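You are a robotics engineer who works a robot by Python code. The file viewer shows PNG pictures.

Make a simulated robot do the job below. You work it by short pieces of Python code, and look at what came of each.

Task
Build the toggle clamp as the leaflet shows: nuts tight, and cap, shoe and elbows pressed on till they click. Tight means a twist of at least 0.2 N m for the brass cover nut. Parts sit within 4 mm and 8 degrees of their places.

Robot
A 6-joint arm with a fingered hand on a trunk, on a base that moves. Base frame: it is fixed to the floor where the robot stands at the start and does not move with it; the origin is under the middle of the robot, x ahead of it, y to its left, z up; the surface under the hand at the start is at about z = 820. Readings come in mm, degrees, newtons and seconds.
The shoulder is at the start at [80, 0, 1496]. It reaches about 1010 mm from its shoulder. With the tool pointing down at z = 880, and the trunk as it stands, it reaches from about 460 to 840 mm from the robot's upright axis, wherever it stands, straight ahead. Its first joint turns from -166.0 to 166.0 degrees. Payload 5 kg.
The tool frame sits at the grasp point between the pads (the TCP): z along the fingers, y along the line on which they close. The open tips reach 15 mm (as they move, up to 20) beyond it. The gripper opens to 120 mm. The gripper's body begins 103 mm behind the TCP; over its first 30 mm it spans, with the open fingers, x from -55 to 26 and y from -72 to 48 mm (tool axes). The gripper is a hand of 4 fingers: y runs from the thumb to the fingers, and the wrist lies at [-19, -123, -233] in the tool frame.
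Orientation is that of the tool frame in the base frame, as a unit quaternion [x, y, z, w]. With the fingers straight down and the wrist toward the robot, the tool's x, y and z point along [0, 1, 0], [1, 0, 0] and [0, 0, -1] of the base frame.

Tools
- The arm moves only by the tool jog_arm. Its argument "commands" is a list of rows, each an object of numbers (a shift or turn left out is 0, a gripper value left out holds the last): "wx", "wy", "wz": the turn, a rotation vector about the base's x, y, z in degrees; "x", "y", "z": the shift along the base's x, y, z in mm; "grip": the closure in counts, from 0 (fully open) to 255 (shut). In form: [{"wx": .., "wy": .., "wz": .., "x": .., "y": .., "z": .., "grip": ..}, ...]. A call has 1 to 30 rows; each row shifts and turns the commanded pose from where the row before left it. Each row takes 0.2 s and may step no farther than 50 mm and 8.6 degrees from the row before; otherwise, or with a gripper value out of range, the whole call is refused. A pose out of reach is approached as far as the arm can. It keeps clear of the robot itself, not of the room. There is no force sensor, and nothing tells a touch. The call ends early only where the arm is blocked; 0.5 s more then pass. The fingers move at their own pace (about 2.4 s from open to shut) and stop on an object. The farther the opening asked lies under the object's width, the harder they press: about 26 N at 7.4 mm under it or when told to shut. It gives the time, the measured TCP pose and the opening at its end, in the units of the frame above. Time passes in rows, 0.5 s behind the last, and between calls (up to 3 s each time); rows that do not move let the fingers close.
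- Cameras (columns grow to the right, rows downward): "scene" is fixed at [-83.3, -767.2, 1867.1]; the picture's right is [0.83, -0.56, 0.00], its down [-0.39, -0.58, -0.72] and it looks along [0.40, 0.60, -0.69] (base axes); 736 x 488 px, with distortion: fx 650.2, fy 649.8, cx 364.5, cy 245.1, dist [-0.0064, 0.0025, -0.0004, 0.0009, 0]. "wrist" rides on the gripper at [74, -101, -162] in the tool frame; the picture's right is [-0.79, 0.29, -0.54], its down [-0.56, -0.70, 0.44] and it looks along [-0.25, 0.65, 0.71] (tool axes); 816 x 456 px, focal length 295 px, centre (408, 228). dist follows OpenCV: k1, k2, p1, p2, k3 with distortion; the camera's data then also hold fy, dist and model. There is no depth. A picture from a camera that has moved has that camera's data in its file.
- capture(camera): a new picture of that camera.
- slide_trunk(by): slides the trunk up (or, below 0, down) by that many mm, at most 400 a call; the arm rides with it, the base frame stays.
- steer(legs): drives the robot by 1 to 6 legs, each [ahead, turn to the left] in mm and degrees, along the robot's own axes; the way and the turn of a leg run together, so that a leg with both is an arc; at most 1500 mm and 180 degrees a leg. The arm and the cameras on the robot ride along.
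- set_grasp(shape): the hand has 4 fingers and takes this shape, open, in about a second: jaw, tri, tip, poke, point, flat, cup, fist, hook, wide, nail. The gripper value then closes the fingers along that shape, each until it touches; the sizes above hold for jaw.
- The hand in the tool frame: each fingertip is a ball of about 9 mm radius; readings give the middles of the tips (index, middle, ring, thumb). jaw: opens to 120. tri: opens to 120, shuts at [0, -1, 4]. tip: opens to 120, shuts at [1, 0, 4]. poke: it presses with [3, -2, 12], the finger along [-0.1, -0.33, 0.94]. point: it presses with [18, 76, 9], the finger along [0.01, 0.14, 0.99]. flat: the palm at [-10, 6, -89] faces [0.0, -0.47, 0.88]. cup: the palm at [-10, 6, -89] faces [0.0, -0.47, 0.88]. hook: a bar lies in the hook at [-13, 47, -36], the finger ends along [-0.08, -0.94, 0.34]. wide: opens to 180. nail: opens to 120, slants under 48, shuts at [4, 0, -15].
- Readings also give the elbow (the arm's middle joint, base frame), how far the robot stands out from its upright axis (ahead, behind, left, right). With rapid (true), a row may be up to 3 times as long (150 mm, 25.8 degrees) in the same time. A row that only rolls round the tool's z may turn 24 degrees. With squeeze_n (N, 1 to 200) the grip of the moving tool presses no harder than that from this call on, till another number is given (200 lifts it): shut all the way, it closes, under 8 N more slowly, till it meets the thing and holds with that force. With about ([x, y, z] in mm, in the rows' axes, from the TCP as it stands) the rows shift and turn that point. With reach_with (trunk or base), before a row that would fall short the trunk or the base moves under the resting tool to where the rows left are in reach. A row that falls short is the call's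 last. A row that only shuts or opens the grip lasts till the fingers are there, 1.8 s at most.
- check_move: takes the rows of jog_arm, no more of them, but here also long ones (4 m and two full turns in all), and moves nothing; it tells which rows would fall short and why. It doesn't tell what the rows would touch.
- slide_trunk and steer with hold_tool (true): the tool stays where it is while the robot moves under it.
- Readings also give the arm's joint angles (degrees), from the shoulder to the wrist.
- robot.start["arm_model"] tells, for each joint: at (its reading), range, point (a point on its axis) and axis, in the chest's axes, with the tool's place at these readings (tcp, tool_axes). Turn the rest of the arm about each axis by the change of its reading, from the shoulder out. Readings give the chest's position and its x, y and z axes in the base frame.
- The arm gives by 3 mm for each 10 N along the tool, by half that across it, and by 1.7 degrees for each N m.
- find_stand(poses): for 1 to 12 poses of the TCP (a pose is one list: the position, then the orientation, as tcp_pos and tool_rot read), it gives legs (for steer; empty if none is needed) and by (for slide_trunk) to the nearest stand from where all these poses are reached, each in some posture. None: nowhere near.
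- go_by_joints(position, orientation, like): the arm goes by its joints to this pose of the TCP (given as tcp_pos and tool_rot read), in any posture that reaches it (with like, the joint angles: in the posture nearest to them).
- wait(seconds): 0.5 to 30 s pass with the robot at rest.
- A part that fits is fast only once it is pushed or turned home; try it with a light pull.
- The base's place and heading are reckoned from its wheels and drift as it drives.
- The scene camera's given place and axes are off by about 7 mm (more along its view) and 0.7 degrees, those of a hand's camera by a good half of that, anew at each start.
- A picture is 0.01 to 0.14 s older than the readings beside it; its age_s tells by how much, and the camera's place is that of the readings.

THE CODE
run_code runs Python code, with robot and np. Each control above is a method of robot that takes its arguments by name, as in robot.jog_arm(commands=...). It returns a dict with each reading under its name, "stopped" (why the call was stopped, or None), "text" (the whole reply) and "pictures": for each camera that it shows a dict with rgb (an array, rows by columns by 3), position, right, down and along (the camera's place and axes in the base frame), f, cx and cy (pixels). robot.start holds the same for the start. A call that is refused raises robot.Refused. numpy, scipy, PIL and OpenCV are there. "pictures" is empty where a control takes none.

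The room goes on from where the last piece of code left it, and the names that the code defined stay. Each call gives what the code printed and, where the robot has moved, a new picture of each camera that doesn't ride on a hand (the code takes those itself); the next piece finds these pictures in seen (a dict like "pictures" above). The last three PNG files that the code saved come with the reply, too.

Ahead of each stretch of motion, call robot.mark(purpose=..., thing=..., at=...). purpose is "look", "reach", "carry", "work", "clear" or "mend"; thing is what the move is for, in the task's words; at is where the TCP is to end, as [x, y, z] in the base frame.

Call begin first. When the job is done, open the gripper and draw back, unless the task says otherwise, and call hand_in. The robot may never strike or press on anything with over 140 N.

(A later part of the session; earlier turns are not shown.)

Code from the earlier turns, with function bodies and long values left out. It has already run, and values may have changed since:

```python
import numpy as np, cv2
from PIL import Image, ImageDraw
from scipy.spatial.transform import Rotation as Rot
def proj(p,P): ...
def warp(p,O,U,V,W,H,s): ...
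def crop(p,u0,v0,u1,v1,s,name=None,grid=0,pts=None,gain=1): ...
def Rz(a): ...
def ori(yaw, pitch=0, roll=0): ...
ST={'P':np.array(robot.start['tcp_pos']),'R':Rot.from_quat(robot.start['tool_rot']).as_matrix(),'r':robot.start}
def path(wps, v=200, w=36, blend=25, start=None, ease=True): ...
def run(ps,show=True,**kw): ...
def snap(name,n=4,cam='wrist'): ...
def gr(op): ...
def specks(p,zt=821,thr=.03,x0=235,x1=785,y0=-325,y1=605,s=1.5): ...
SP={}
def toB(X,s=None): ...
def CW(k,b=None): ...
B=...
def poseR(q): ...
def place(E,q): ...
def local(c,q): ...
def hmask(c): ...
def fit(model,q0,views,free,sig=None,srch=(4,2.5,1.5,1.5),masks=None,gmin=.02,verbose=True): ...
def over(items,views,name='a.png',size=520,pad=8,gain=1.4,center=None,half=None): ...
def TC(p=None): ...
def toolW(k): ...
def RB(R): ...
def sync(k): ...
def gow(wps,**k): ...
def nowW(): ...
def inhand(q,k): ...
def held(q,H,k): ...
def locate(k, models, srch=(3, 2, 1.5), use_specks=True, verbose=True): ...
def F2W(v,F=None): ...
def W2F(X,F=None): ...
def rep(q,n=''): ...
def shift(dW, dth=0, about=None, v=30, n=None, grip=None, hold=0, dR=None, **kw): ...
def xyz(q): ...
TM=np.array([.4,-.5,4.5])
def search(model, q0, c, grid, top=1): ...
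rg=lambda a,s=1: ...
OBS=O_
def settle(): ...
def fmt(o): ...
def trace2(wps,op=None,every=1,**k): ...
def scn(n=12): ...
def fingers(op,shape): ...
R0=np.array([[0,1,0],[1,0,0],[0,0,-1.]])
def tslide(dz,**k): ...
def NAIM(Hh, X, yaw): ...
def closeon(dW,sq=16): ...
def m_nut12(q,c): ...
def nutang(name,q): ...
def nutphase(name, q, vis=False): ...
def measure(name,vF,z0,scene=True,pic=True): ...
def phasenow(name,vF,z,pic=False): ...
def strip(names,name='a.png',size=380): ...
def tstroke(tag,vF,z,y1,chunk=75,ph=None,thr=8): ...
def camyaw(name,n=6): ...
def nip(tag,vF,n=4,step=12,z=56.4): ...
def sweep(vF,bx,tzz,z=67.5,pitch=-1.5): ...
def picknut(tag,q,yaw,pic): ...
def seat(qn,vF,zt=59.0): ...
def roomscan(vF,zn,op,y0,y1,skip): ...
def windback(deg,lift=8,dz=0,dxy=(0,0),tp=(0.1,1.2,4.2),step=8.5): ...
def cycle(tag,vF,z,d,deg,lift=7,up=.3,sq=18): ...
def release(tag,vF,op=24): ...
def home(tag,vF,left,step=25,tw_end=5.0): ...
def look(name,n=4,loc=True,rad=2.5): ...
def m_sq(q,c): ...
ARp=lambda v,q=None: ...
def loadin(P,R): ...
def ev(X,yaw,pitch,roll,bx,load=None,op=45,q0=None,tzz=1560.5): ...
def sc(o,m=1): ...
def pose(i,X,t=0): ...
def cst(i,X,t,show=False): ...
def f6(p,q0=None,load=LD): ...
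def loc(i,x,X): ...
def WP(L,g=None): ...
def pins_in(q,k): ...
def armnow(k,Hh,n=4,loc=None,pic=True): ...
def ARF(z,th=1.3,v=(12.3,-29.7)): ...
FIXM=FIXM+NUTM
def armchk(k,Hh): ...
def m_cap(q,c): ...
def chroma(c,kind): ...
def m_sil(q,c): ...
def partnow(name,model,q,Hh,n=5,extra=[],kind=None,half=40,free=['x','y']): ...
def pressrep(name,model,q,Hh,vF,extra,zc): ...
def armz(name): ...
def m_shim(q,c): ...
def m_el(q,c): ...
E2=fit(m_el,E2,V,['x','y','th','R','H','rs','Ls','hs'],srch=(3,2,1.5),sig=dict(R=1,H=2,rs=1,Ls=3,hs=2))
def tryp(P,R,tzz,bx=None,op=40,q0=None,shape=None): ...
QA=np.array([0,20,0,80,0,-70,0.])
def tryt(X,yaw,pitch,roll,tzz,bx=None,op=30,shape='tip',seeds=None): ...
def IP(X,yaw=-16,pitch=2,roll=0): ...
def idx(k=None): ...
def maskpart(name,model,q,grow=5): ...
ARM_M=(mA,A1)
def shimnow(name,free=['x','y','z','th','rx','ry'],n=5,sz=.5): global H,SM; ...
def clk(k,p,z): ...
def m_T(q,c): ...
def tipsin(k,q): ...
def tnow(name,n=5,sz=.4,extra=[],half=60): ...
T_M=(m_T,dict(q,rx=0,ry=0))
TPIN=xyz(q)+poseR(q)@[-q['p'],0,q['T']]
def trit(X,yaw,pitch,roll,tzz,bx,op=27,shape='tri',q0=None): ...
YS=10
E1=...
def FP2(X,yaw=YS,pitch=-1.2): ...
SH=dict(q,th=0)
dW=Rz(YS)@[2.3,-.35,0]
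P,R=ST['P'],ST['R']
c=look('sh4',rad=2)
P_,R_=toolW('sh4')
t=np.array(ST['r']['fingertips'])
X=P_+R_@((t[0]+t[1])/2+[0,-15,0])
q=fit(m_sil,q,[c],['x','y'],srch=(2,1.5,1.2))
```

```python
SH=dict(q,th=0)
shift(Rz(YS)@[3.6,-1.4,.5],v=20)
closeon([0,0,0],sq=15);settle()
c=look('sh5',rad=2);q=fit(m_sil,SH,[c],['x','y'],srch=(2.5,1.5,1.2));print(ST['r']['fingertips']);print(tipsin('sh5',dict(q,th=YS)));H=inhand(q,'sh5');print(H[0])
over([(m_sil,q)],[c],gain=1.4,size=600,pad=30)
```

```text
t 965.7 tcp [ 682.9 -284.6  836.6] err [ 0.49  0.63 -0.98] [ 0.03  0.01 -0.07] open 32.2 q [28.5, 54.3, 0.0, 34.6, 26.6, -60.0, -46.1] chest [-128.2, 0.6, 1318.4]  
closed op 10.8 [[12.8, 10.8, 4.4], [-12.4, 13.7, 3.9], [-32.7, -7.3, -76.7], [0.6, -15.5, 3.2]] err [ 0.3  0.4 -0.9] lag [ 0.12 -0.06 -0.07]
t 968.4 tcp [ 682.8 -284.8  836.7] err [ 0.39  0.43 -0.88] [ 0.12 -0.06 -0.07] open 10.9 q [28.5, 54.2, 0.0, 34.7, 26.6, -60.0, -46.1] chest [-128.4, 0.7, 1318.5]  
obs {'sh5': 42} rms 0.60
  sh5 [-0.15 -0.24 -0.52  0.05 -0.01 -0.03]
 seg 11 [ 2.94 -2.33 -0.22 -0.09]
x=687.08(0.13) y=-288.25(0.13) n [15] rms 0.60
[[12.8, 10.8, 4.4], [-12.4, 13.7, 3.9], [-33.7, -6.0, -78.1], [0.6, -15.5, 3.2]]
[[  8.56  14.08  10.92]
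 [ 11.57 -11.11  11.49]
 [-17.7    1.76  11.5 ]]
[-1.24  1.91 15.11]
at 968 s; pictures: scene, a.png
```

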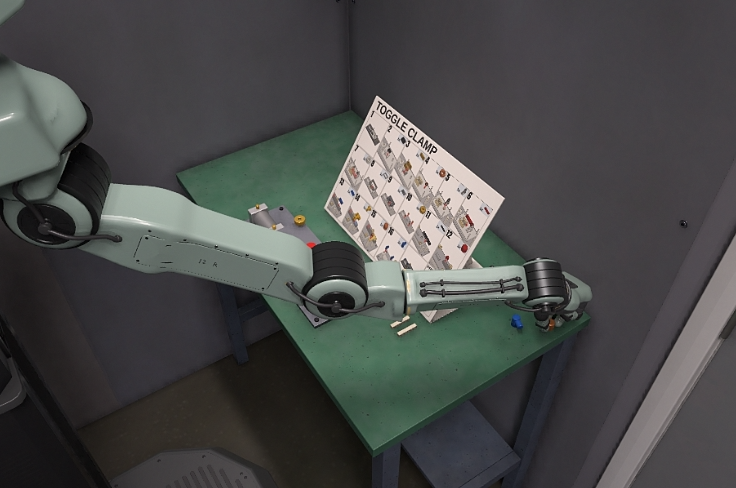

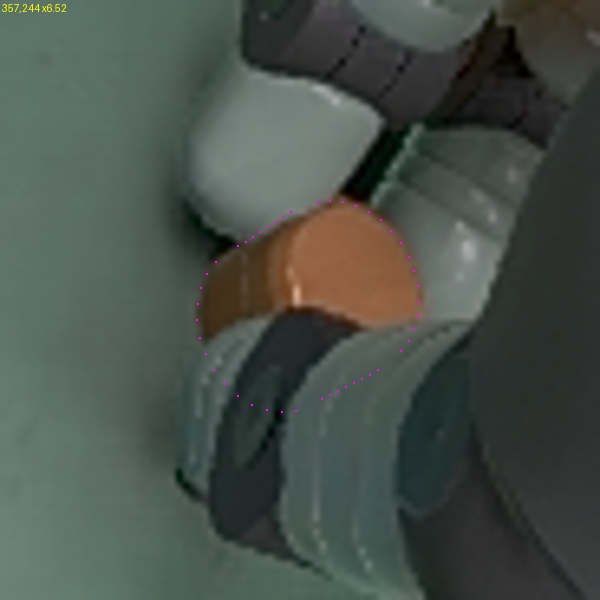

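```python
SH=q;sync('sh5');P,R=nowW();HS=(np.array([-1.15,1.55,15.1]),H[1])
TPF=W2F(TPIN);YP=25
Pt,Rt=NAIM(HS,F2W([TPF[0],TPF[1],104]),YP);print(Pt,Rot.from_matrix(R0.T@Rz(-YP)@Rt).as_euler('ZXY',degrees=True))
robot.mark(purpose='carry',thing='orange shoe',at=list(map(float,toB(Pt+[0,0,-16]))))
gow([(P+[0,0,8],R),(P+[-12,-1,18],R)],op=20,v=[35,70])
tslide(100)
c=look('sh6',rad=3);q=fit(m_sil,held(SH,HS,'sh6'),[c],['x','y'],srch=(2,1.5,1.2));print(inhand(q,'sh6')[0],ST['r']['fingertips'],nowW()[0])
W=[(np.array([450,-205,955.]),ori(18,-1.2)),(Pt+[18,-35,8],Rt),(Pt,Rt)]
ps=trace2(W,op=20,v=[230,200,70],every=2)
```

```text
sync [-0.13  0.57 -0.26] [ 0.01 -0.05 -0.02]
[315.4   16.7  941.16] [ 0.   -1.36  0.02]
sim rows 4 ikerr 0.0 {'leaf': (75, 'cam', 0), 'wall': (35, 'fing', 0), 'table': (91, 'hand', 0), 'q2': (75, 'col', 3)} q [ 29.04  50.44   0.    45.4   25.34 -66.54 -43.31]
t 969.6 tcp [ 671.4 -285.3  853.8] err [ 1.12  0.38 -1.52] [-0.13 -0.12  0.03] open 10.9 q [29.0, 50.7, 0.0, 44.7, 25.4, -66.0, -43.5] chest [-128.3, 0.6, 1318.5]  
t 971.4 tcp [ 671.5 -286.2  954.2] err [ 1.22 -0.52 -1.12] [-0.06 -0.03  0.03] open 10.9 q [29.0, 50.7, 0.0, 44.4, 25.4, -65.9, -43.6] chest [-129.1, 1.2, 1418.5]  
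obs {'sh6': 58} rms 0.60
  sh6 [ 0.2  -0.27 -0.67 -0.01 -0.03 -0.09]
 seg 11 [ 2.94 -2.34 -0.22 -0.09]
x=675.21(0.14) y=-289.76(0.12) n [15] rms 0.73
[-1.45  1.89 15.11] [[12.8, 10.8, 4.4], [-12.4, 13.7, 3.9], [-33.7, -6.0, -78.1], [0.6, -15.5, 3.2]] [ 672.62 -288.44  955.1 ]
0 [ 660. -284.  955.] [ 29.  48.   0.  51.  25. -69. -43.] e0 leaf 110(hand) wall 60(fing) 
2 [ 584. -255.  955.] [ 31.  34.   0.  76.  26. -82. -41.] e0 leaf 75(hand) wall 135(fing) 
4 [ 502. -225.  955.] [ 33.  23.   0.  95.  28. -91. -42.] e0 leaf 55(fing) wall 217(fing) 
6 [ 436. -181.  954.] [ 33.  14.   0. 109.  29. -96. -42.] e0 leaf 85(fing) wall 284(fing) 
8 [ 396. -119.  952.] [ 29.   6.   0. 120.  29. -98. -39.] e0 leaf 114(fing) wall 325(fing) 
10 [356. -55. 950.] [ 23.  -2.   0. 129.  27. -97. -36.] e0 leaf 148(fing) wall 366(fing) 
12 [328.  -8. 947.] [ 17.  -8.   0. 134.  24. -95. -33.] e0 leaf 171(fing) wall 395(fing) 
14 [317.  13. 942.] [ 13. -11.   0. 136.  22. -92. -30.] e0 leaf 178(fing) wall 406(fing) 
15 [315.  17. 941.] [ 12. -11.   0. 136.  22. -92. -30.] e0 leaf 179(fing) wall 408(fing)
at 971 s; pictures: scene
```

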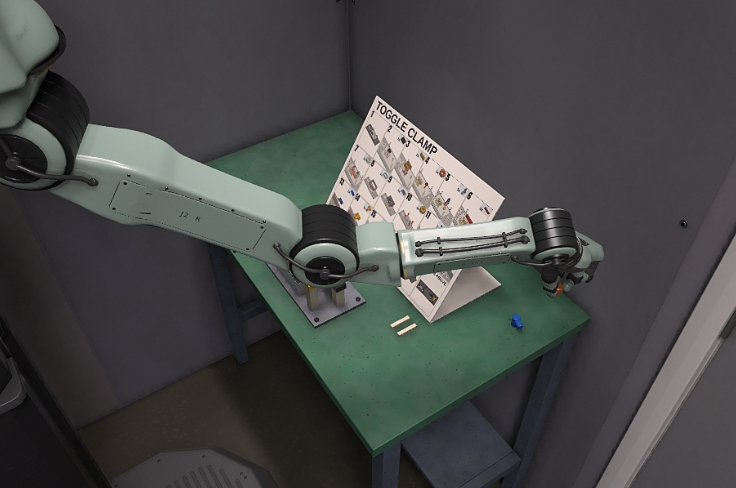

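```python
gow(W,op=20,v=[230,200,70],hold=1)
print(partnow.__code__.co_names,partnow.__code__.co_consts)
p=snap('sh7',6);p['seg']=ST['seg'];SP['sh7']=specks(CW('sh7'),B['tz'],thr=.02);m=maskpart('sh7',m_sil,held(SH,HS,'sh7'),7);c=locate('sh7',FIXM+[ARM_M,T_M]);SP.pop('sh7')
q0=held(SH,HS,'sh7');rep(q0,'held')
q=fit(m_sil,q0,[c],['x','y'],srch=(2,1.5,1.2));rep(q,'seen')
T1=fit(m_T,T_M[1],[c],['x','y','th'],srch=(2,1.5,1.2),masks=[hmask(c)|m]);print('pin',W2F(xyz(T1)+poseR(T1)@[-T1['p'],0,T1['T']]))
over([(m_sil,q),(m_T,T1)],[c,scn(12)],gain=1.3,size=700,center=xyz(q)+[10,0,0],half=50)
```

```text
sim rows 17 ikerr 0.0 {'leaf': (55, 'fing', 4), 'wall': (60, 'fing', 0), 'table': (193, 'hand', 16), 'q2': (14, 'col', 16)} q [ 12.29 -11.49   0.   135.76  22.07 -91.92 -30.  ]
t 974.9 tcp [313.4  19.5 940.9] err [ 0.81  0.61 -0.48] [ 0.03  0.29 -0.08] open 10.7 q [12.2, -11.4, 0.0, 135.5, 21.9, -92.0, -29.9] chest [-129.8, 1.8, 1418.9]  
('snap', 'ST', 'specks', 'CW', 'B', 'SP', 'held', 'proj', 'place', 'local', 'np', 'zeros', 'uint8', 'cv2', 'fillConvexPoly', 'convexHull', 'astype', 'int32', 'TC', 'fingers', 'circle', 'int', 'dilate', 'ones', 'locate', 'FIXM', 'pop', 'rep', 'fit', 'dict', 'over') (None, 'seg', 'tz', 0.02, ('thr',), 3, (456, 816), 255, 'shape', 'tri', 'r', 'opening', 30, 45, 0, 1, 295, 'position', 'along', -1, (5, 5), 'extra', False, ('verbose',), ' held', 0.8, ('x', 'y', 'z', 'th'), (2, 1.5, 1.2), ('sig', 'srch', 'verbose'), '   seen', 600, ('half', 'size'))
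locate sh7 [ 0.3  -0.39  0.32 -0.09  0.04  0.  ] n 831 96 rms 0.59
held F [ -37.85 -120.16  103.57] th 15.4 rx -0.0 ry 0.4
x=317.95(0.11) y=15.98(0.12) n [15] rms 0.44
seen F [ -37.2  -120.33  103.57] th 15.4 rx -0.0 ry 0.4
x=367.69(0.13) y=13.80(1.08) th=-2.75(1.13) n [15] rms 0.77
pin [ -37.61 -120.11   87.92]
at 975 s; pictures: scene, a.png
```

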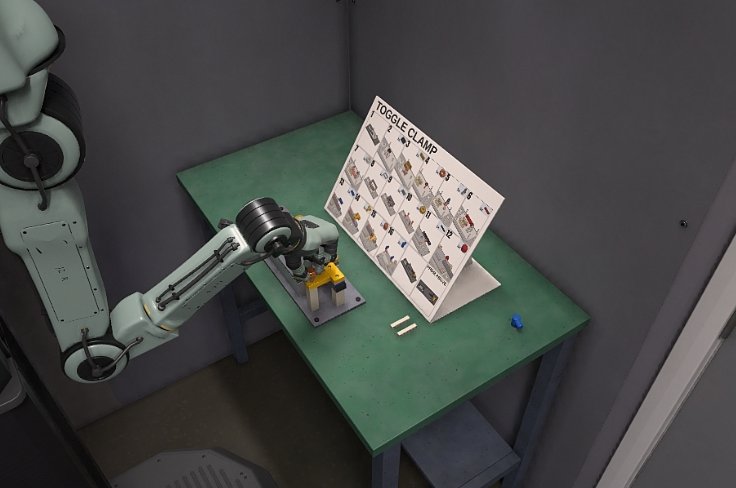

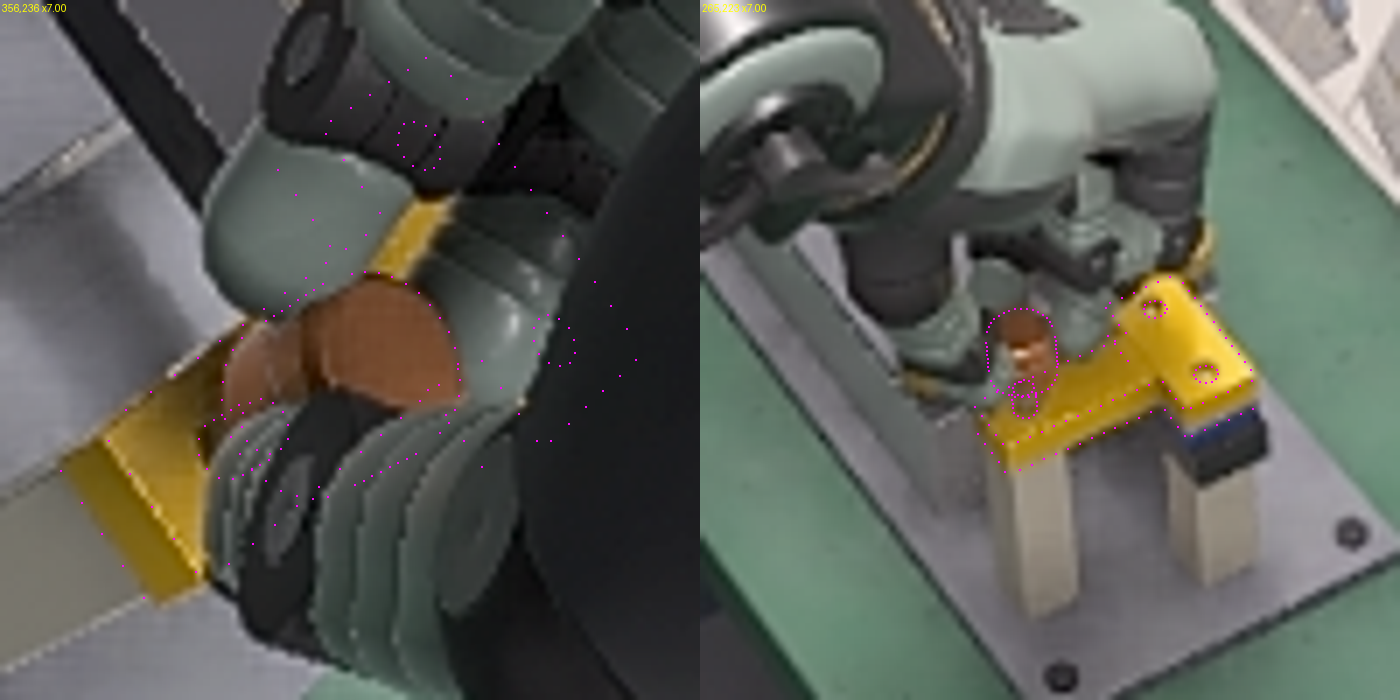

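```python
HS=(0.5*(HS[0]+inhand(q,'sh7')[0]),HS[1]);print(HS[0]);sync('sh7')
def roundnow(name,model,q,Hh,ex,n=6,half=45,free=['x','y'],sig=None,pic=True):
    p=snap(name,n);p['seg']=ST['seg'];SP[name]=specks(CW(name),B['tz'],thr=.02);m=maskpart(name,model,held(q,Hh,name),7)
    t=TC()
    for X,r in fingers(max(ST['r']['opening'],10),'tri')[30:45]:
        uv=proj(t,X);cv2.circle(m,(int(uv[0]),int(uv[1])),int(r*295/((X-t['position'])@t['along'])),255,-1)
    p['extra']=m;c=locate(name,FIXM+ex);SP.pop(name)
    q0=held(q,Hh,name);rep(q0,'held')
    q1=fit(model,q0,[c],free,srch=(2,1.5,1.2),sig=sig or dict(x=1,y=1,z=1,th=3,rx=2,ry=2));rep(q1,'seen')
    print('cmd z',W2F(nowW()[0]+nowW()[1]@Hh[0]),'tips',ST['r']['fingertips'][:2],ST['r']['fingertips'][3])
    if pic:over([(model,q1)],[c,scn(12)],gain=1.3,size=650,center=xyz(q1)+[0,0,6],half=half)
    return q0,q1
q0=held(SH,HS,'sh7')
shift(F2W([-37.55,-119.95,98.6])-xyz(q0),v=20,hold=1)
q0,q=roundnow('sh8',m_sil,SH,HS,[ARM_M,T_M],half=36)
```

```text
[-1.37  1.81 15.1 ]
sync [-0.23 -0.27 -0.42] [-0.12  0.33 -0.04]
t 975.7 tcp [312.5  19.7 936.1] err [0.17 0.78 0.11] [ 0.31 -0.01 -0.04] open 10.7 q [12.2, -11.7, 0.0, 134.9, 22.0, -91.1, -30.2] chest [-129.7, 1.7, 1418.9]  
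locate sh8 [-0.04  0.95 -0.66 -0.03 -0.01 -0.07] n 826 94 rms 0.59
held F [ -37.09 -120.08   99.16] th 15.4 rx 0.1 ry 0.3
x=318.30(0.12) y=16.09(0.12) n [14] rms 0.56
seen F [ -36.85 -120.22   99.16] th 15.4 rx 0.1 ry 0.3
cmd z [ -37.55 -119.95   98.6 ] tips [[11.6, 10.4, 4.1], [-12.4, 13.7, 3.9]] [0.2, -15.5, 3.2]
at 976 s; pictures: scene, a.png
```

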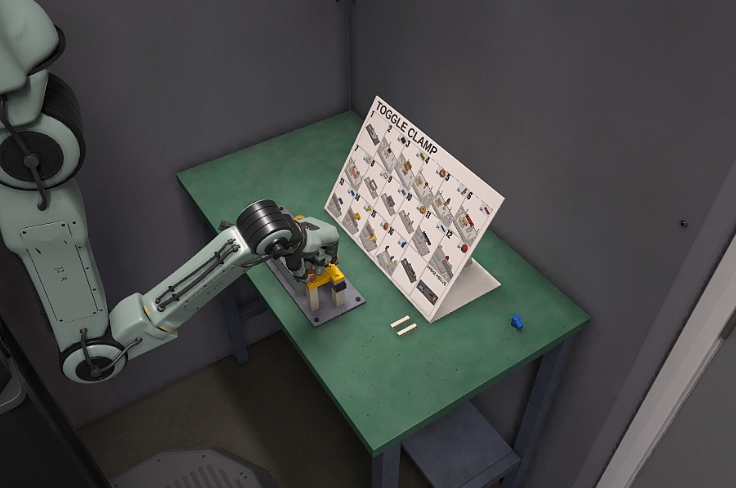

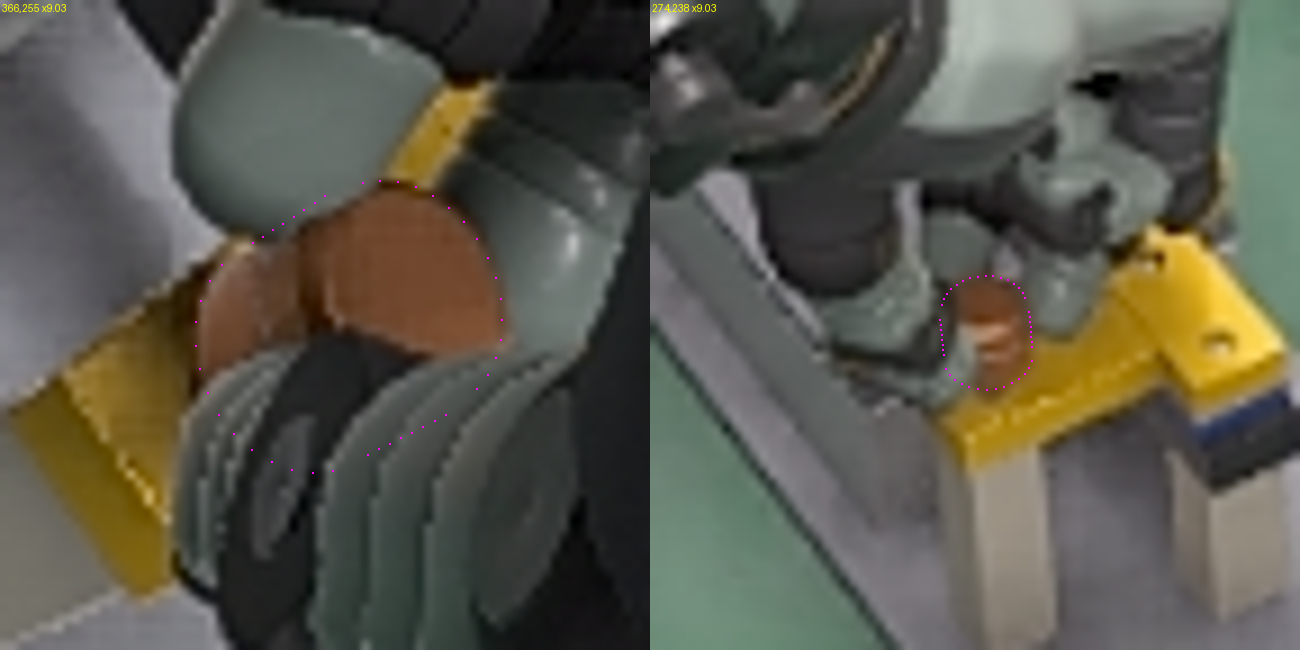

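```python
P,R=ST['P'],ST['R']
run([(P+[-.55,.2,-1],R,None)]+[(P+[-.55,.2,-z],R,None) for z in (3,5,7,8.5)]+[(P+[-.55,.2,-8.5],R,None)])
q0,q=roundnow('sh9',m_sil,SH,HS,[ARM_M,T_M],half=36)
```

```text
t 977.1 tcp [312.6  19.2 926.6] err [ 0.82  0.08 -0.89] [ 0.31 -0.01 -0.04] open 10.8 q [12.3, -12.4, 0.0, 133.9, 22.0, -89.5, -30.9] chest [-129.7, 1.7, 1418.9]  
locate sh9 [-0.11  0.74 -0.2  -0.01 -0.02 -0.14] n 793 88 rms 0.59
held F [ -37.68 -120.     90.23] th 15.4 rx 0.0 ry 0.3
x=317.54(0.12) y=15.92(0.13) n [15] rms 0.70
seen F [ -37.61 -120.39   90.23] th 15.4 rx 0.0 ry 0.3
cmd z [ -38.1  -119.76   90.1 ] tips [[10.6, 9.9, 4.0], [-12.4, 13.7, 3.9]] [0.7, -16.1, 3.5]
at 977 s; pictures: scene, a.png
```

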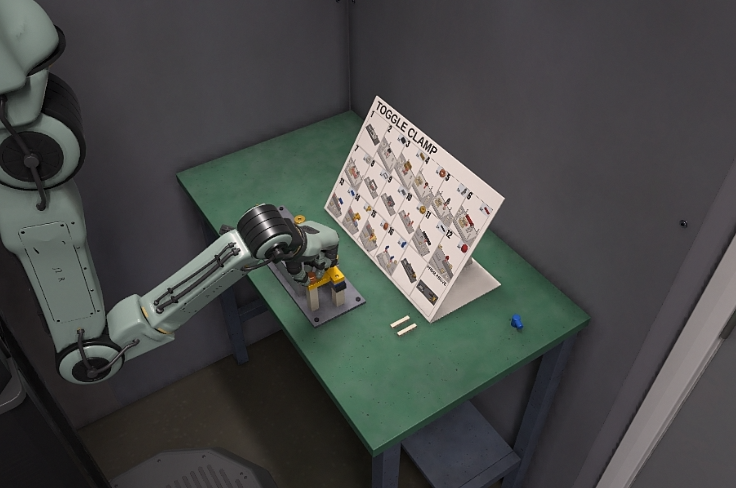

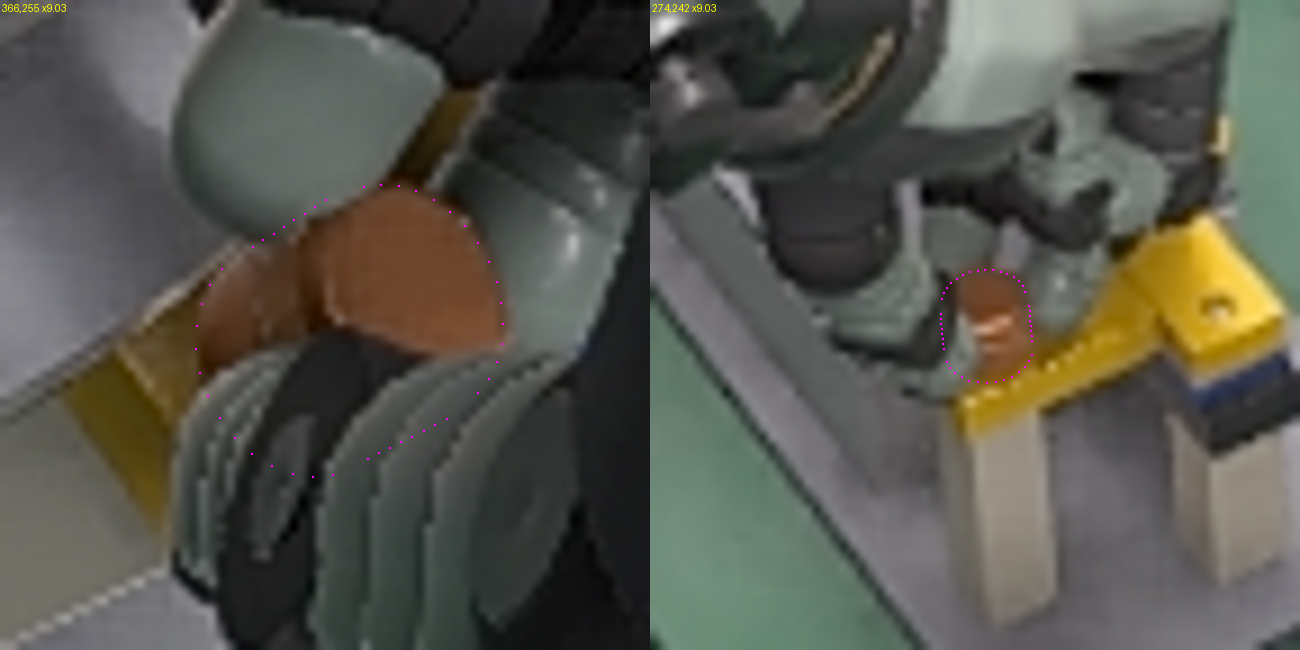

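```python
robot.mark(purpose='work',thing='orange shoe (press home)',at=list(map(float,ST['P']+[0,0,-7])))
shift([.2,0,-4.2],v=8,hold=1,squeeze_n=18)
q0,q=roundnow('sh10',m_sil,SH,HS,[ARM_M,T_M],half=36,pic=False,free=['x','y','z'],sig=dict(x=.25,y=.25,z=1.5))
shift([0,0,-3],v=8,hold=1)
q0,q=roundnow('sh11',m_sil,SH,HS,[ARM_M,T_M],half=36,free=['x','y','z'],sig=dict(x=.25,y=.25,z=1.5))
```

```text
t 978.0 tcp [312.6  19.4 924.5] err [0.62 0.28 1.21] [ 0.25 -0.11 -0.04] open 10.5 q [12.1, -12.7, 0.0, 133.6, 21.9, -88.9, -31.1] chest [-129.9, 1.6, 1419.0]  
locate sh10 [-0.89  0.76 -0.35 -0.04  0.07 -0.07] n 792 89 rms 0.61
held F [ -37.49 -119.58   88.  ] th 15.4 rx -0.0 ry 0.2
x=317.72(0.24) y=16.61(0.15) z=910.20(0.34) n [14] rms 0.89
seen F [ -37.44 -119.7    88.09] th 15.4 rx -0.0 ry 0.2
cmd z [ -37.9  -119.75   85.9 ] tips [[10.6, 9.9, 4.0], [-10.9, 13.1, 4.8]] [0.7, -16.1, 3.5]
t 978.8 tcp [312.3  19.5 923.3] err [0.32 0.38 3.01] [ 0.06 -0.4   0.11] open 10.5 q [12.2, -12.7, 0.0, 133.4, 22.0, -88.5, -31.3] chest [-130.0, 1.1, 1418.7]  
locate sh11 [ 0.27  0.71  0.19 -0.1   0.04 -0.04] n 786 87 rms 0.59
held F [ -37.3  -119.64   87.31] th 15.4 rx -0.1 ry 0.0
x=317.87(0.24) y=16.51(0.16) z=909.67(0.33) n [14] rms 0.85
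seen F [ -37.29 -119.81   87.56] th 15.4 rx -0.1 ry 0.0
cmd z [ -37.9  -119.75   82.9 ] tips [[10.6, 9.9, 4.0], [-10.9, 13.1, 4.8]] [0.7, -16.1, 3.5]
at 979 s; pictures: scene, a.png
```

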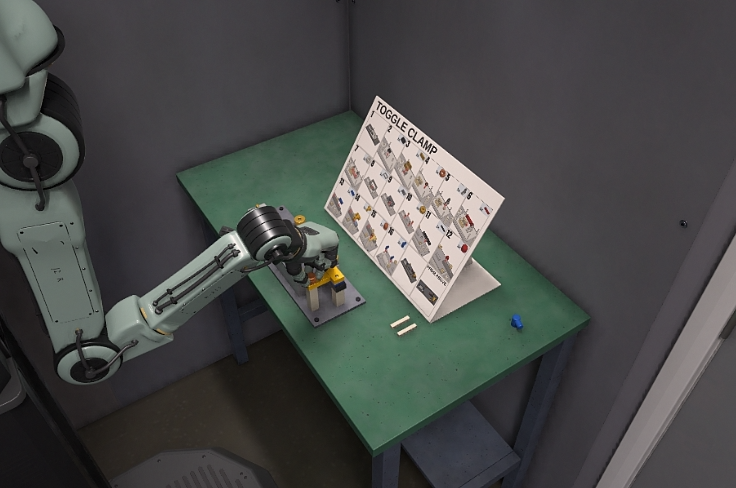

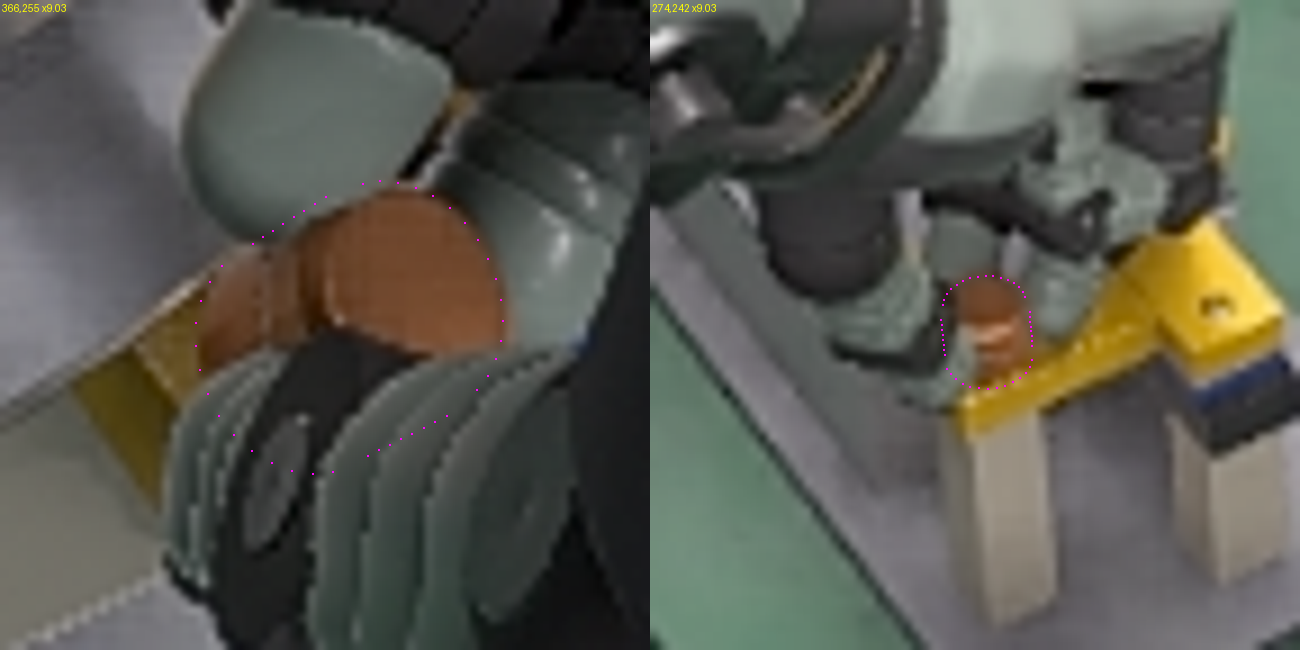

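```python
shift([0,0,-1.6],v=8,hold=1)
q0,q=roundnow('sh12',m_sil,SH,HS,[ARM_M,T_M],half=36,pic=False,free=['x','y','z'],sig=dict(x=.25,y=.25,z=1.5))
S1=scn(16)
slip=W2F(xyz(q))[2]-W2F(xyz(q0))[2];print('slip',slip)
up=88.0-max(slip,0)-81.3+2.2
robot.mark(purpose='work',thing='orange shoe (light pull)',at=list(map(float,ST['P']+[0,0,up])))
shift([.3,0,up],v=12,hold=1)
q0,q=roundnow('sh13',m_sil,SH,HS,[ARM_M],half=36,pic=False,free=['x','y','z'],sig=dict(x=.25,y=.25,z=1.5))
S2=scn(16)
ims=[]
for k,S in (('sh12',S1),('sh13',S2)):
    c=CW(k);u=proj(c,TPIN);E=place(m_T(T_M[1],local(c,T_M[1])),T_M[1])
    ims.append(crop(c,360,260,440,340,8,gain=1.4,pts=proj(c,E[:,:3])))
    u=proj(S,TPIN+[20,0,0]);E=place(m_T(T_M[1],local(S,T_M[1])),T_M[1]);ims.append(crop(S,u[0]-28,u[1]-28,u[0]+28,u[1]+28,640/56,gain=1.3))
M=Image.new('RGB',(1280,1280))
for i,im in enumerate(ims):M.paste(im,((i%2)*640,(i//2)*640))
M.save('a.png')
```

```text
t 979.5 tcp [312.3  19.5 923.1] err [0.32 0.38 4.41] [ 0.06 -0.4   0.11] open 10.6 q [12.2, -12.8, 0.0, 133.4, 22.0, -88.4, -31.3] chest [-130.3, 1.1, 1418.7]  
locate sh12 [ 0.15  0.71  0.27 -0.1   0.06 -0.04] n 785 87 rms 0.60
held F [ -37.29 -119.58   87.06] th 15.4 rx -0.1 ry -0.0
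x=317.84(0.24) y=16.23(0.12) z=909.43(0.33) n [14] rms 0.79
seen F [ -37.31 -120.08   87.33] th 15.4 rx -0.1 ry -0.0
cmd z [ -37.9  -119.75   81.3 ] tips [[10.6, 9.9, 4.0], [-10.7, 12.3, 3.4]] [0.7, -16.1, 3.5]
slip 0.2694545859257005
t 980.9 tcp [313.8  20.  928.3] err [1.52 0.88 0.98] [ 0.31 -0.01  0.12] open 9.8 q [12.1, -12.4, 0.0, 133.8, 22.0, -89.5, -30.9] chest [-128.6, 1.1, 1420.5]  
locate sh13 [-1.11 -1.14 -0.25 -0.13  0.01 -0.11] n 804 89 rms 0.61
held F [ -37.08 -119.37   90.37] th 15.4 rx 0.0 ry 0.3
x=318.04(0.24) y=16.71(0.13) z=912.38(0.34) n [15] rms 0.78
seen F [ -37.12 -119.61   90.27] th 15.4 rx 0.0 ry 0.3
cmd z [ -37.6  -119.75   89.93] tips [[12.4, 10.8, 4.9], [-12.1, 13.7, 5.3]] [0.5, -15.2, 2.9]
at 981 s; pictures: scene, a.png
```

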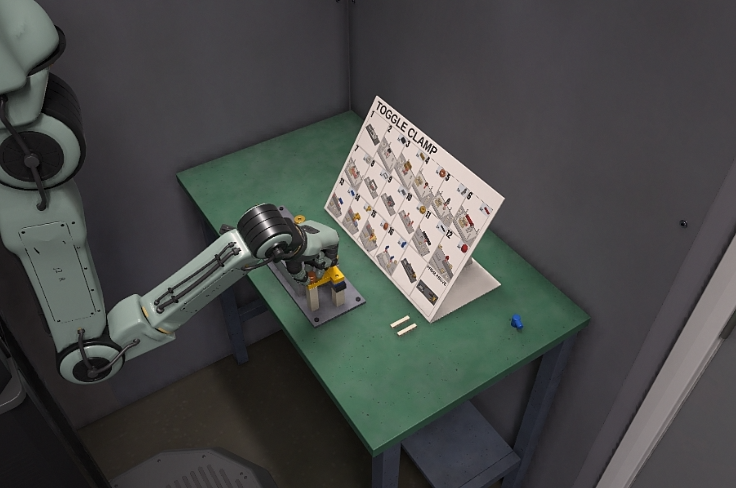

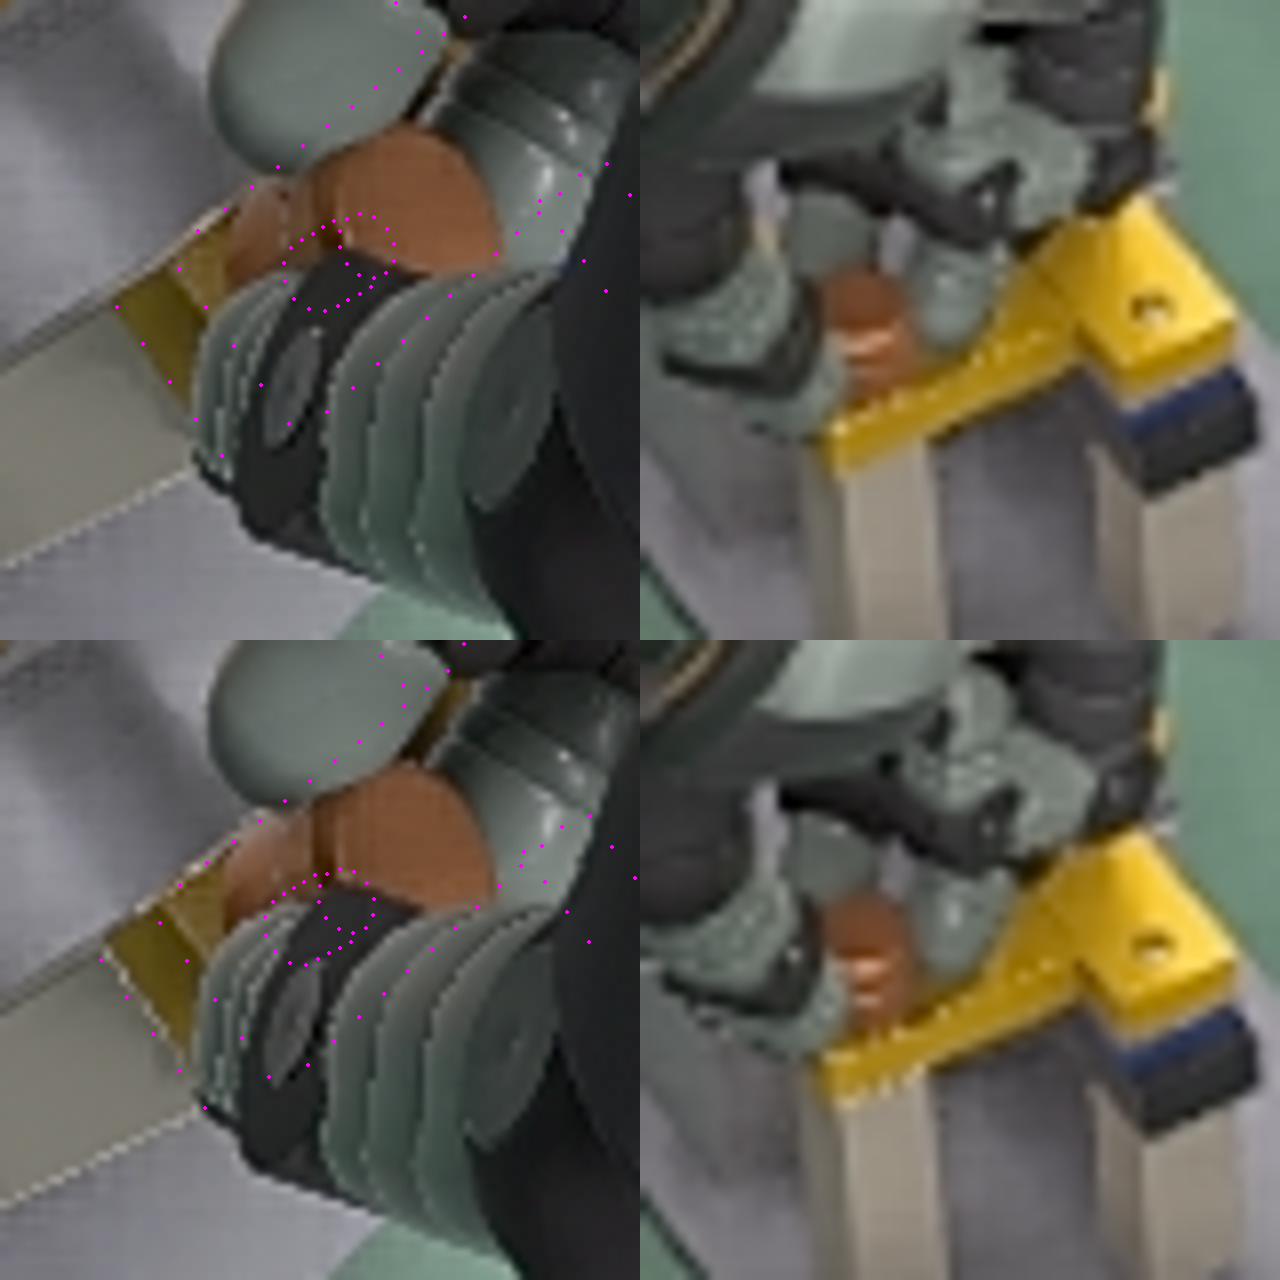

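```python
shift([-.3,-.2,-3.0],v=10,hold=1)
robot.mark(purpose='clear',thing='orange shoe',at=list(map(float,ST['P']+[0,0,30])))
P,R=ST['P'],ST['R']
run([(P+[0,0,.5],R,gr(27)),(P+[0,0,1],R,gr(27)),(P+[0,0,1],R,gr(27))]);settle()
SHP=dict(SH,**dict(zip('xyz',TPIN)))
p=snap('sh14',6);p['seg']=ST['seg'];SP['sh14']=specks(CW('sh14'),B['tz'],thr=.02);maskpart('sh14',m_sil,SHP,7);c=locate('sh14',FIXM+[ARM_M]);SP.pop('sh14')
q=fit(m_sil,SHP,[c],['x','y','z'],srch=(2,1.5,1.2),sig=dict(x=.3,y=.3,z=2));rep(q,'shoe')
over([(m_sil,SHP),T_M],[c,scn(14)],gain=1.3,size=700,center=TPIN+[10,0,0],half=42)
```

```text
t 981.7 tcp [313.4  19.4 924.8] err [1.42 0.48 0.48] [ 0.19 -0.21  0.11] open 10.1 q [12.2, -12.6, 0.0, 133.6, 22.0, -89.0, -31.1] chest [-128.8, 1.0, 1420.5]  
t 983.3 tcp [313.4  19.3 924.8] err [ 1.42  0.38 -0.52] [ 0.22  0.05 -0.04] open 30.3 q [12.2, -12.6, 0.0, 133.6, 22.0, -89.1, -31.0] chest [-128.9, 1.0, 1420.5]  
t 983.8 tcp [313.4  19.3 924.8] err [ 1.42  0.38 -0.52] [ 0.06  0.01 -0.04] open 30.4 q [12.2, -12.6, 0.0, 133.6, 22.0, -89.1, -31.0] chest [-128.9, 1.0, 1420.5]  
locate sh14 [ 0.03 -0.38 -0.44 -0.12  0.06 -0.07] n 782 85 rms 0.60
x=317.62(0.28) y=16.35(0.09) z=909.87(0.40) n [26] rms 0.80
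shoe F [ -37.53 -119.97   87.76] th 0.7 rx 0.0 ry 0.0
at 984 s; pictures: scene, a.png
```

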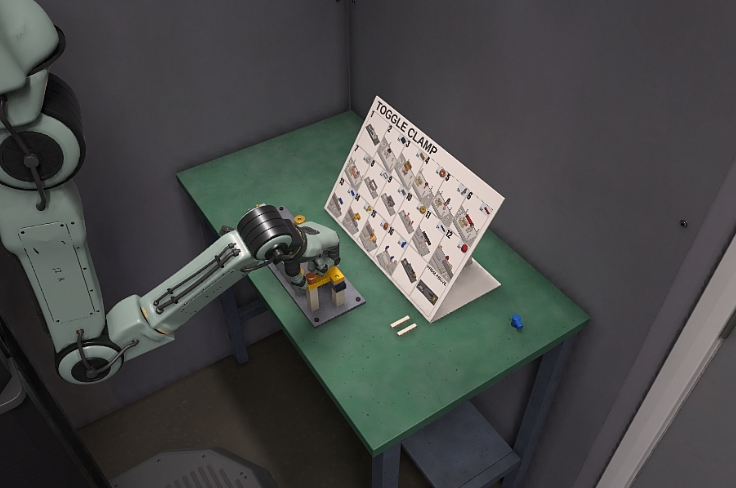

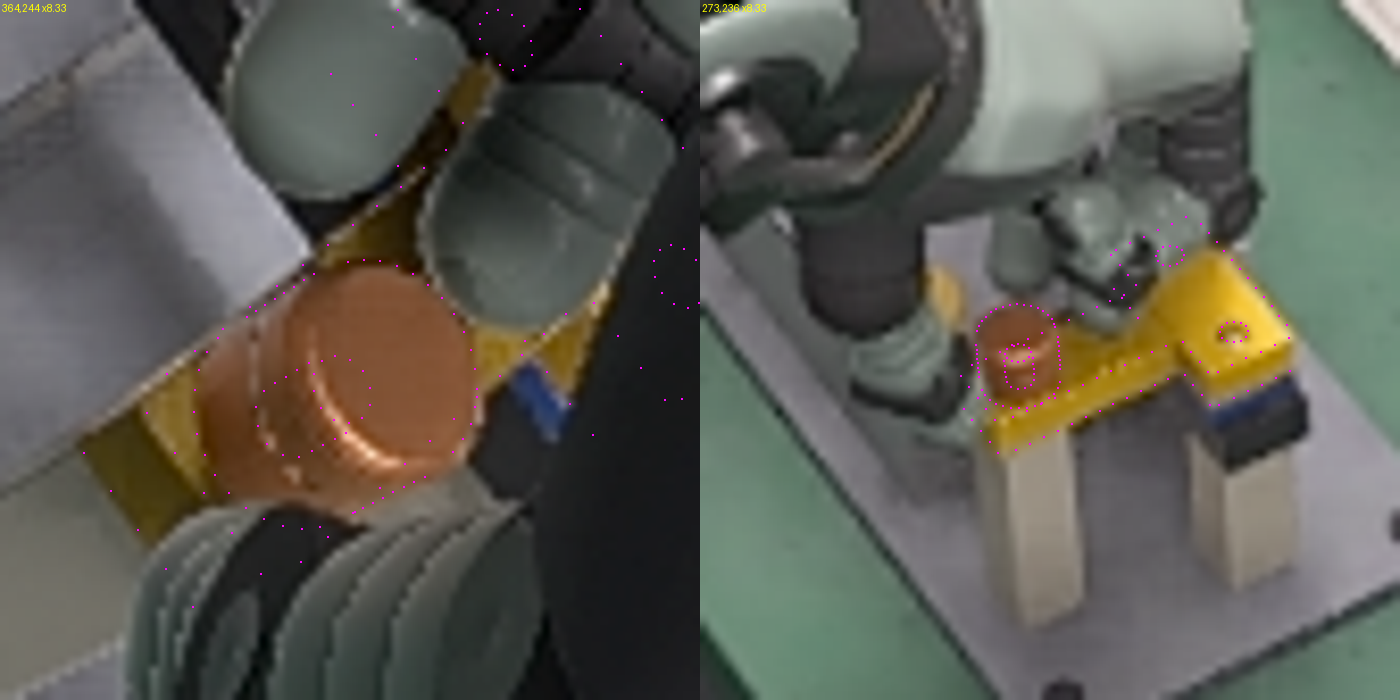

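```python
SH_M=(m_sil,SHP);OBS['shoe']=('c',-37.5,-119.9,9.7,104.5)
up_=np.array([152.8,0,261.2]);up_/=np.linalg.norm(up_)
ims=[]
for k in ('cp1','t0','cp2'):
    c=CW(k);O=np.array([491+.011*(-150+150),-70,826.])+up_*62
    ims.append(Image.fromarray(warp(c,O+[.9,0,0],[-.011,-1,0],-up_,80,50,12)))
c=CW('t0');O=np.array([491+1.6,70,826.])+up_*85
ims.append(Image.fromarray(warp(c,O+[.9,0,0],[-.011,-1,0],-up_,80,80,7.5)))
M=Image.new('RGB',(1920,1200))
for i,im in enumerate(ims):M.paste(im,((i%2)*960,(i//2)*600))
M.save('a.png')
def tipt(X,yaw,pitch,roll,tzz,bx=None,op=24,q0=None):
    R=ori(yaw,pitch,roll);P=np.array(X,float)-R@np.array(TM)
    return tryp(P,R,tzz,bx,op,q0=QA+[0,0,0,0,np.sign(yaw)*30,0,-yaw] if q0 is None else q0,shape='tip')
X1=xyz(E1)+[0,0,16]
for yaw in (-30,-22,-16.7,-8,0):
    q_,e,o=tipt(X1,yaw,-1.5,0,1420);q2,e2,o2=tipt(F2W([-14,173.5,67.5]),yaw+106.7-.7,-1.5,0,1420);print(yaw,q_.round(0),'e%.0f'%e,fmt(o),'|',q2.round(0),'e%.0f'%e2)
```

```text
-30 [ 19.  33.   0.  59.  -8. -54.  13.] e0 leaf 8(cam) wall 89(fing) | [-25.   8.   0. 106.  29. -87. -45.] e0
-22 [ 21.  33.   0.  59.  -1. -54.   1.] e0 leaf 23(cam) wall 86(fing) | [-24.  10.   0. 103.  32. -91. -52.] e0
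-16.7 [ 22.  33.   0.  58.   4. -53.  -7.] e0 leaf 31(cam) wall 85(fing) | [-24.  11.   0. 101.  35. -94. -57.] e0
-8 [ 24.  35.   0.  56.  12. -54. -20.] e0 leaf 44(cam) wall 85(fing) | [-23.  14.   0.  98.  37. -98. -65.] e0
0 [ 26.  36.   0.  53.  19. -55. -32.] e0 leaf 57(cam) wall 85(fing) | [ -23.   17.    0.   94.   39. -102.  -71.] e0
at 984 s; pictures: a.png
```

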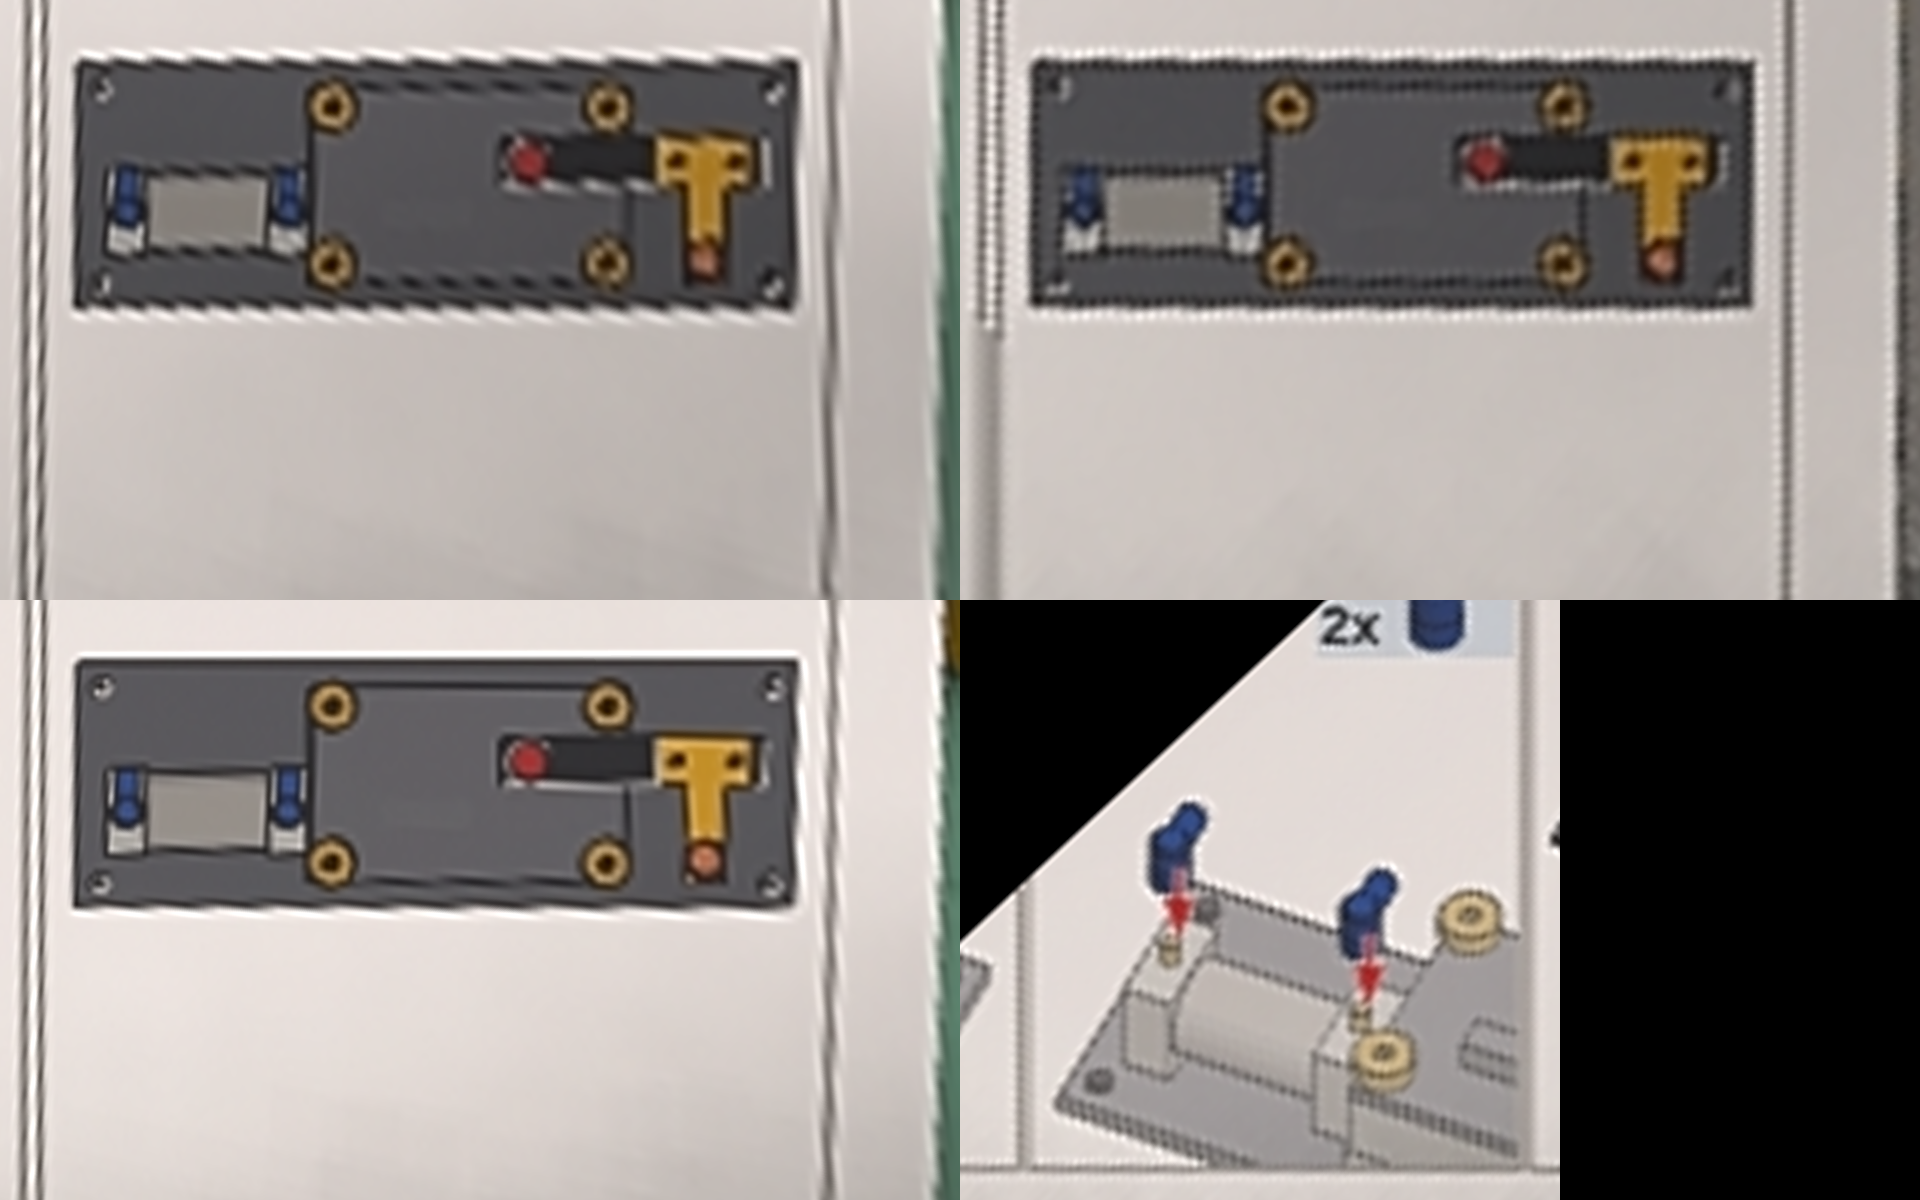

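```python
X2=xyz(E2)+[0,0,16];res=[]
for al in (65,78,90,-65,-78,-90,-100):
    for ro in ((10,18,26,34) if al>0 else (-12,-18,-26,-32)):
        yaw=-4-al;best=None
        for bx in (-129,-90,-50,0,40,80):
            for tzz in (1300,1360,1420,1480):
                q_,e,o=tipt(X2,yaw,-1.5,ro,tzz,bx)
                if e<1 and q_[3]>18 and abs(q_[5])<112 and o['wall'][0]>5 and o['leaf'][0]>12 and o['table'][0]>25:best=(bx,tzz,q_.round(0),fmt(o));break
            if best:break
        if not best:continue
        s=''
        for py in (91.5,173.5):
            ok=[]
            for tzz in (1300,1360,1420,1480,1555):
                q2,e2,o2=tipt(F2W([-14,py,67.5]),-.7-al,-1.5,ro,tzz,best[0])
                if e2<1 and q2[1]>-14 and abs(q2[5])<112 and q2[3]<143:ok.append(tzz)
            s+=' p%d %s'%(py,ok)
        print(al,ro,*best,s)
```

```text
65 10 40 1300 [-43.  57.   0.  33. -39. -95. 113.] leaf 72(fing) wall 20(fing)  p91 [] p173 []
65 18 0 1300 [-41.  57.   0.  29. -42. -87. 119.] leaf 66(fing) wall 26(fing)  p91 [1555] p173 [1555]
65 26 0 1300 [-42.  49.   0.  44. -45. -86. 120.] leaf 61(fing) wall 29(fing)  p91 [1480, 1555] p173 [1480, 1555]
65 34 -50 1300 [-40.  53.   0.  32. -49. -74. 130.] leaf 57(fing) wall 30(fing)  p91 [1360, 1420, 1480, 1555] p173 [1420, 1480, 1555]
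78 10 80 1300 [ -45.   58.    0.   30.  -37. -103.  126.] leaf 77(fing) wall 5(cam)  p91 [] p173 []
78 18 40 1300 [-44.  61.   0.  22. -41. -94. 133.] leaf 72(fing) wall 31(cam)  p91 [] p173 []
78 26 40 1300 [-45.  52.   0.  39. -45. -96. 133.] leaf 68(fing) wall 34(fing)  p91 [] p173 []
78 34 0 1300 [-44.  55.   0.  28. -50. -86. 143.] leaf 65(fing) wall 34(fing)  p91 [1555] p173 [1555]
90 26 80 1300 [ -48.   55.    0.   32.  -43. -103.  146.] leaf 78(fing) wall 34(cam)  p91 [] p173 []
90 34 80 1300 [ -50.   50.    0.   39.  -48. -103.  150.] leaf 74(fing) wall 37(fing)  p91 [] p173 []
-65 -32 -129 1300 [-27.  61.   0.  21.  -0. -33. -45.] leaf 17(wrist) wall 14(fing)  p91 [1300, 1360, 1420, 1480, 1555] p173 [1300, 1360, 1420, 1480, 1555]
at 984 s; pictures: none, as the robot has not moved
```

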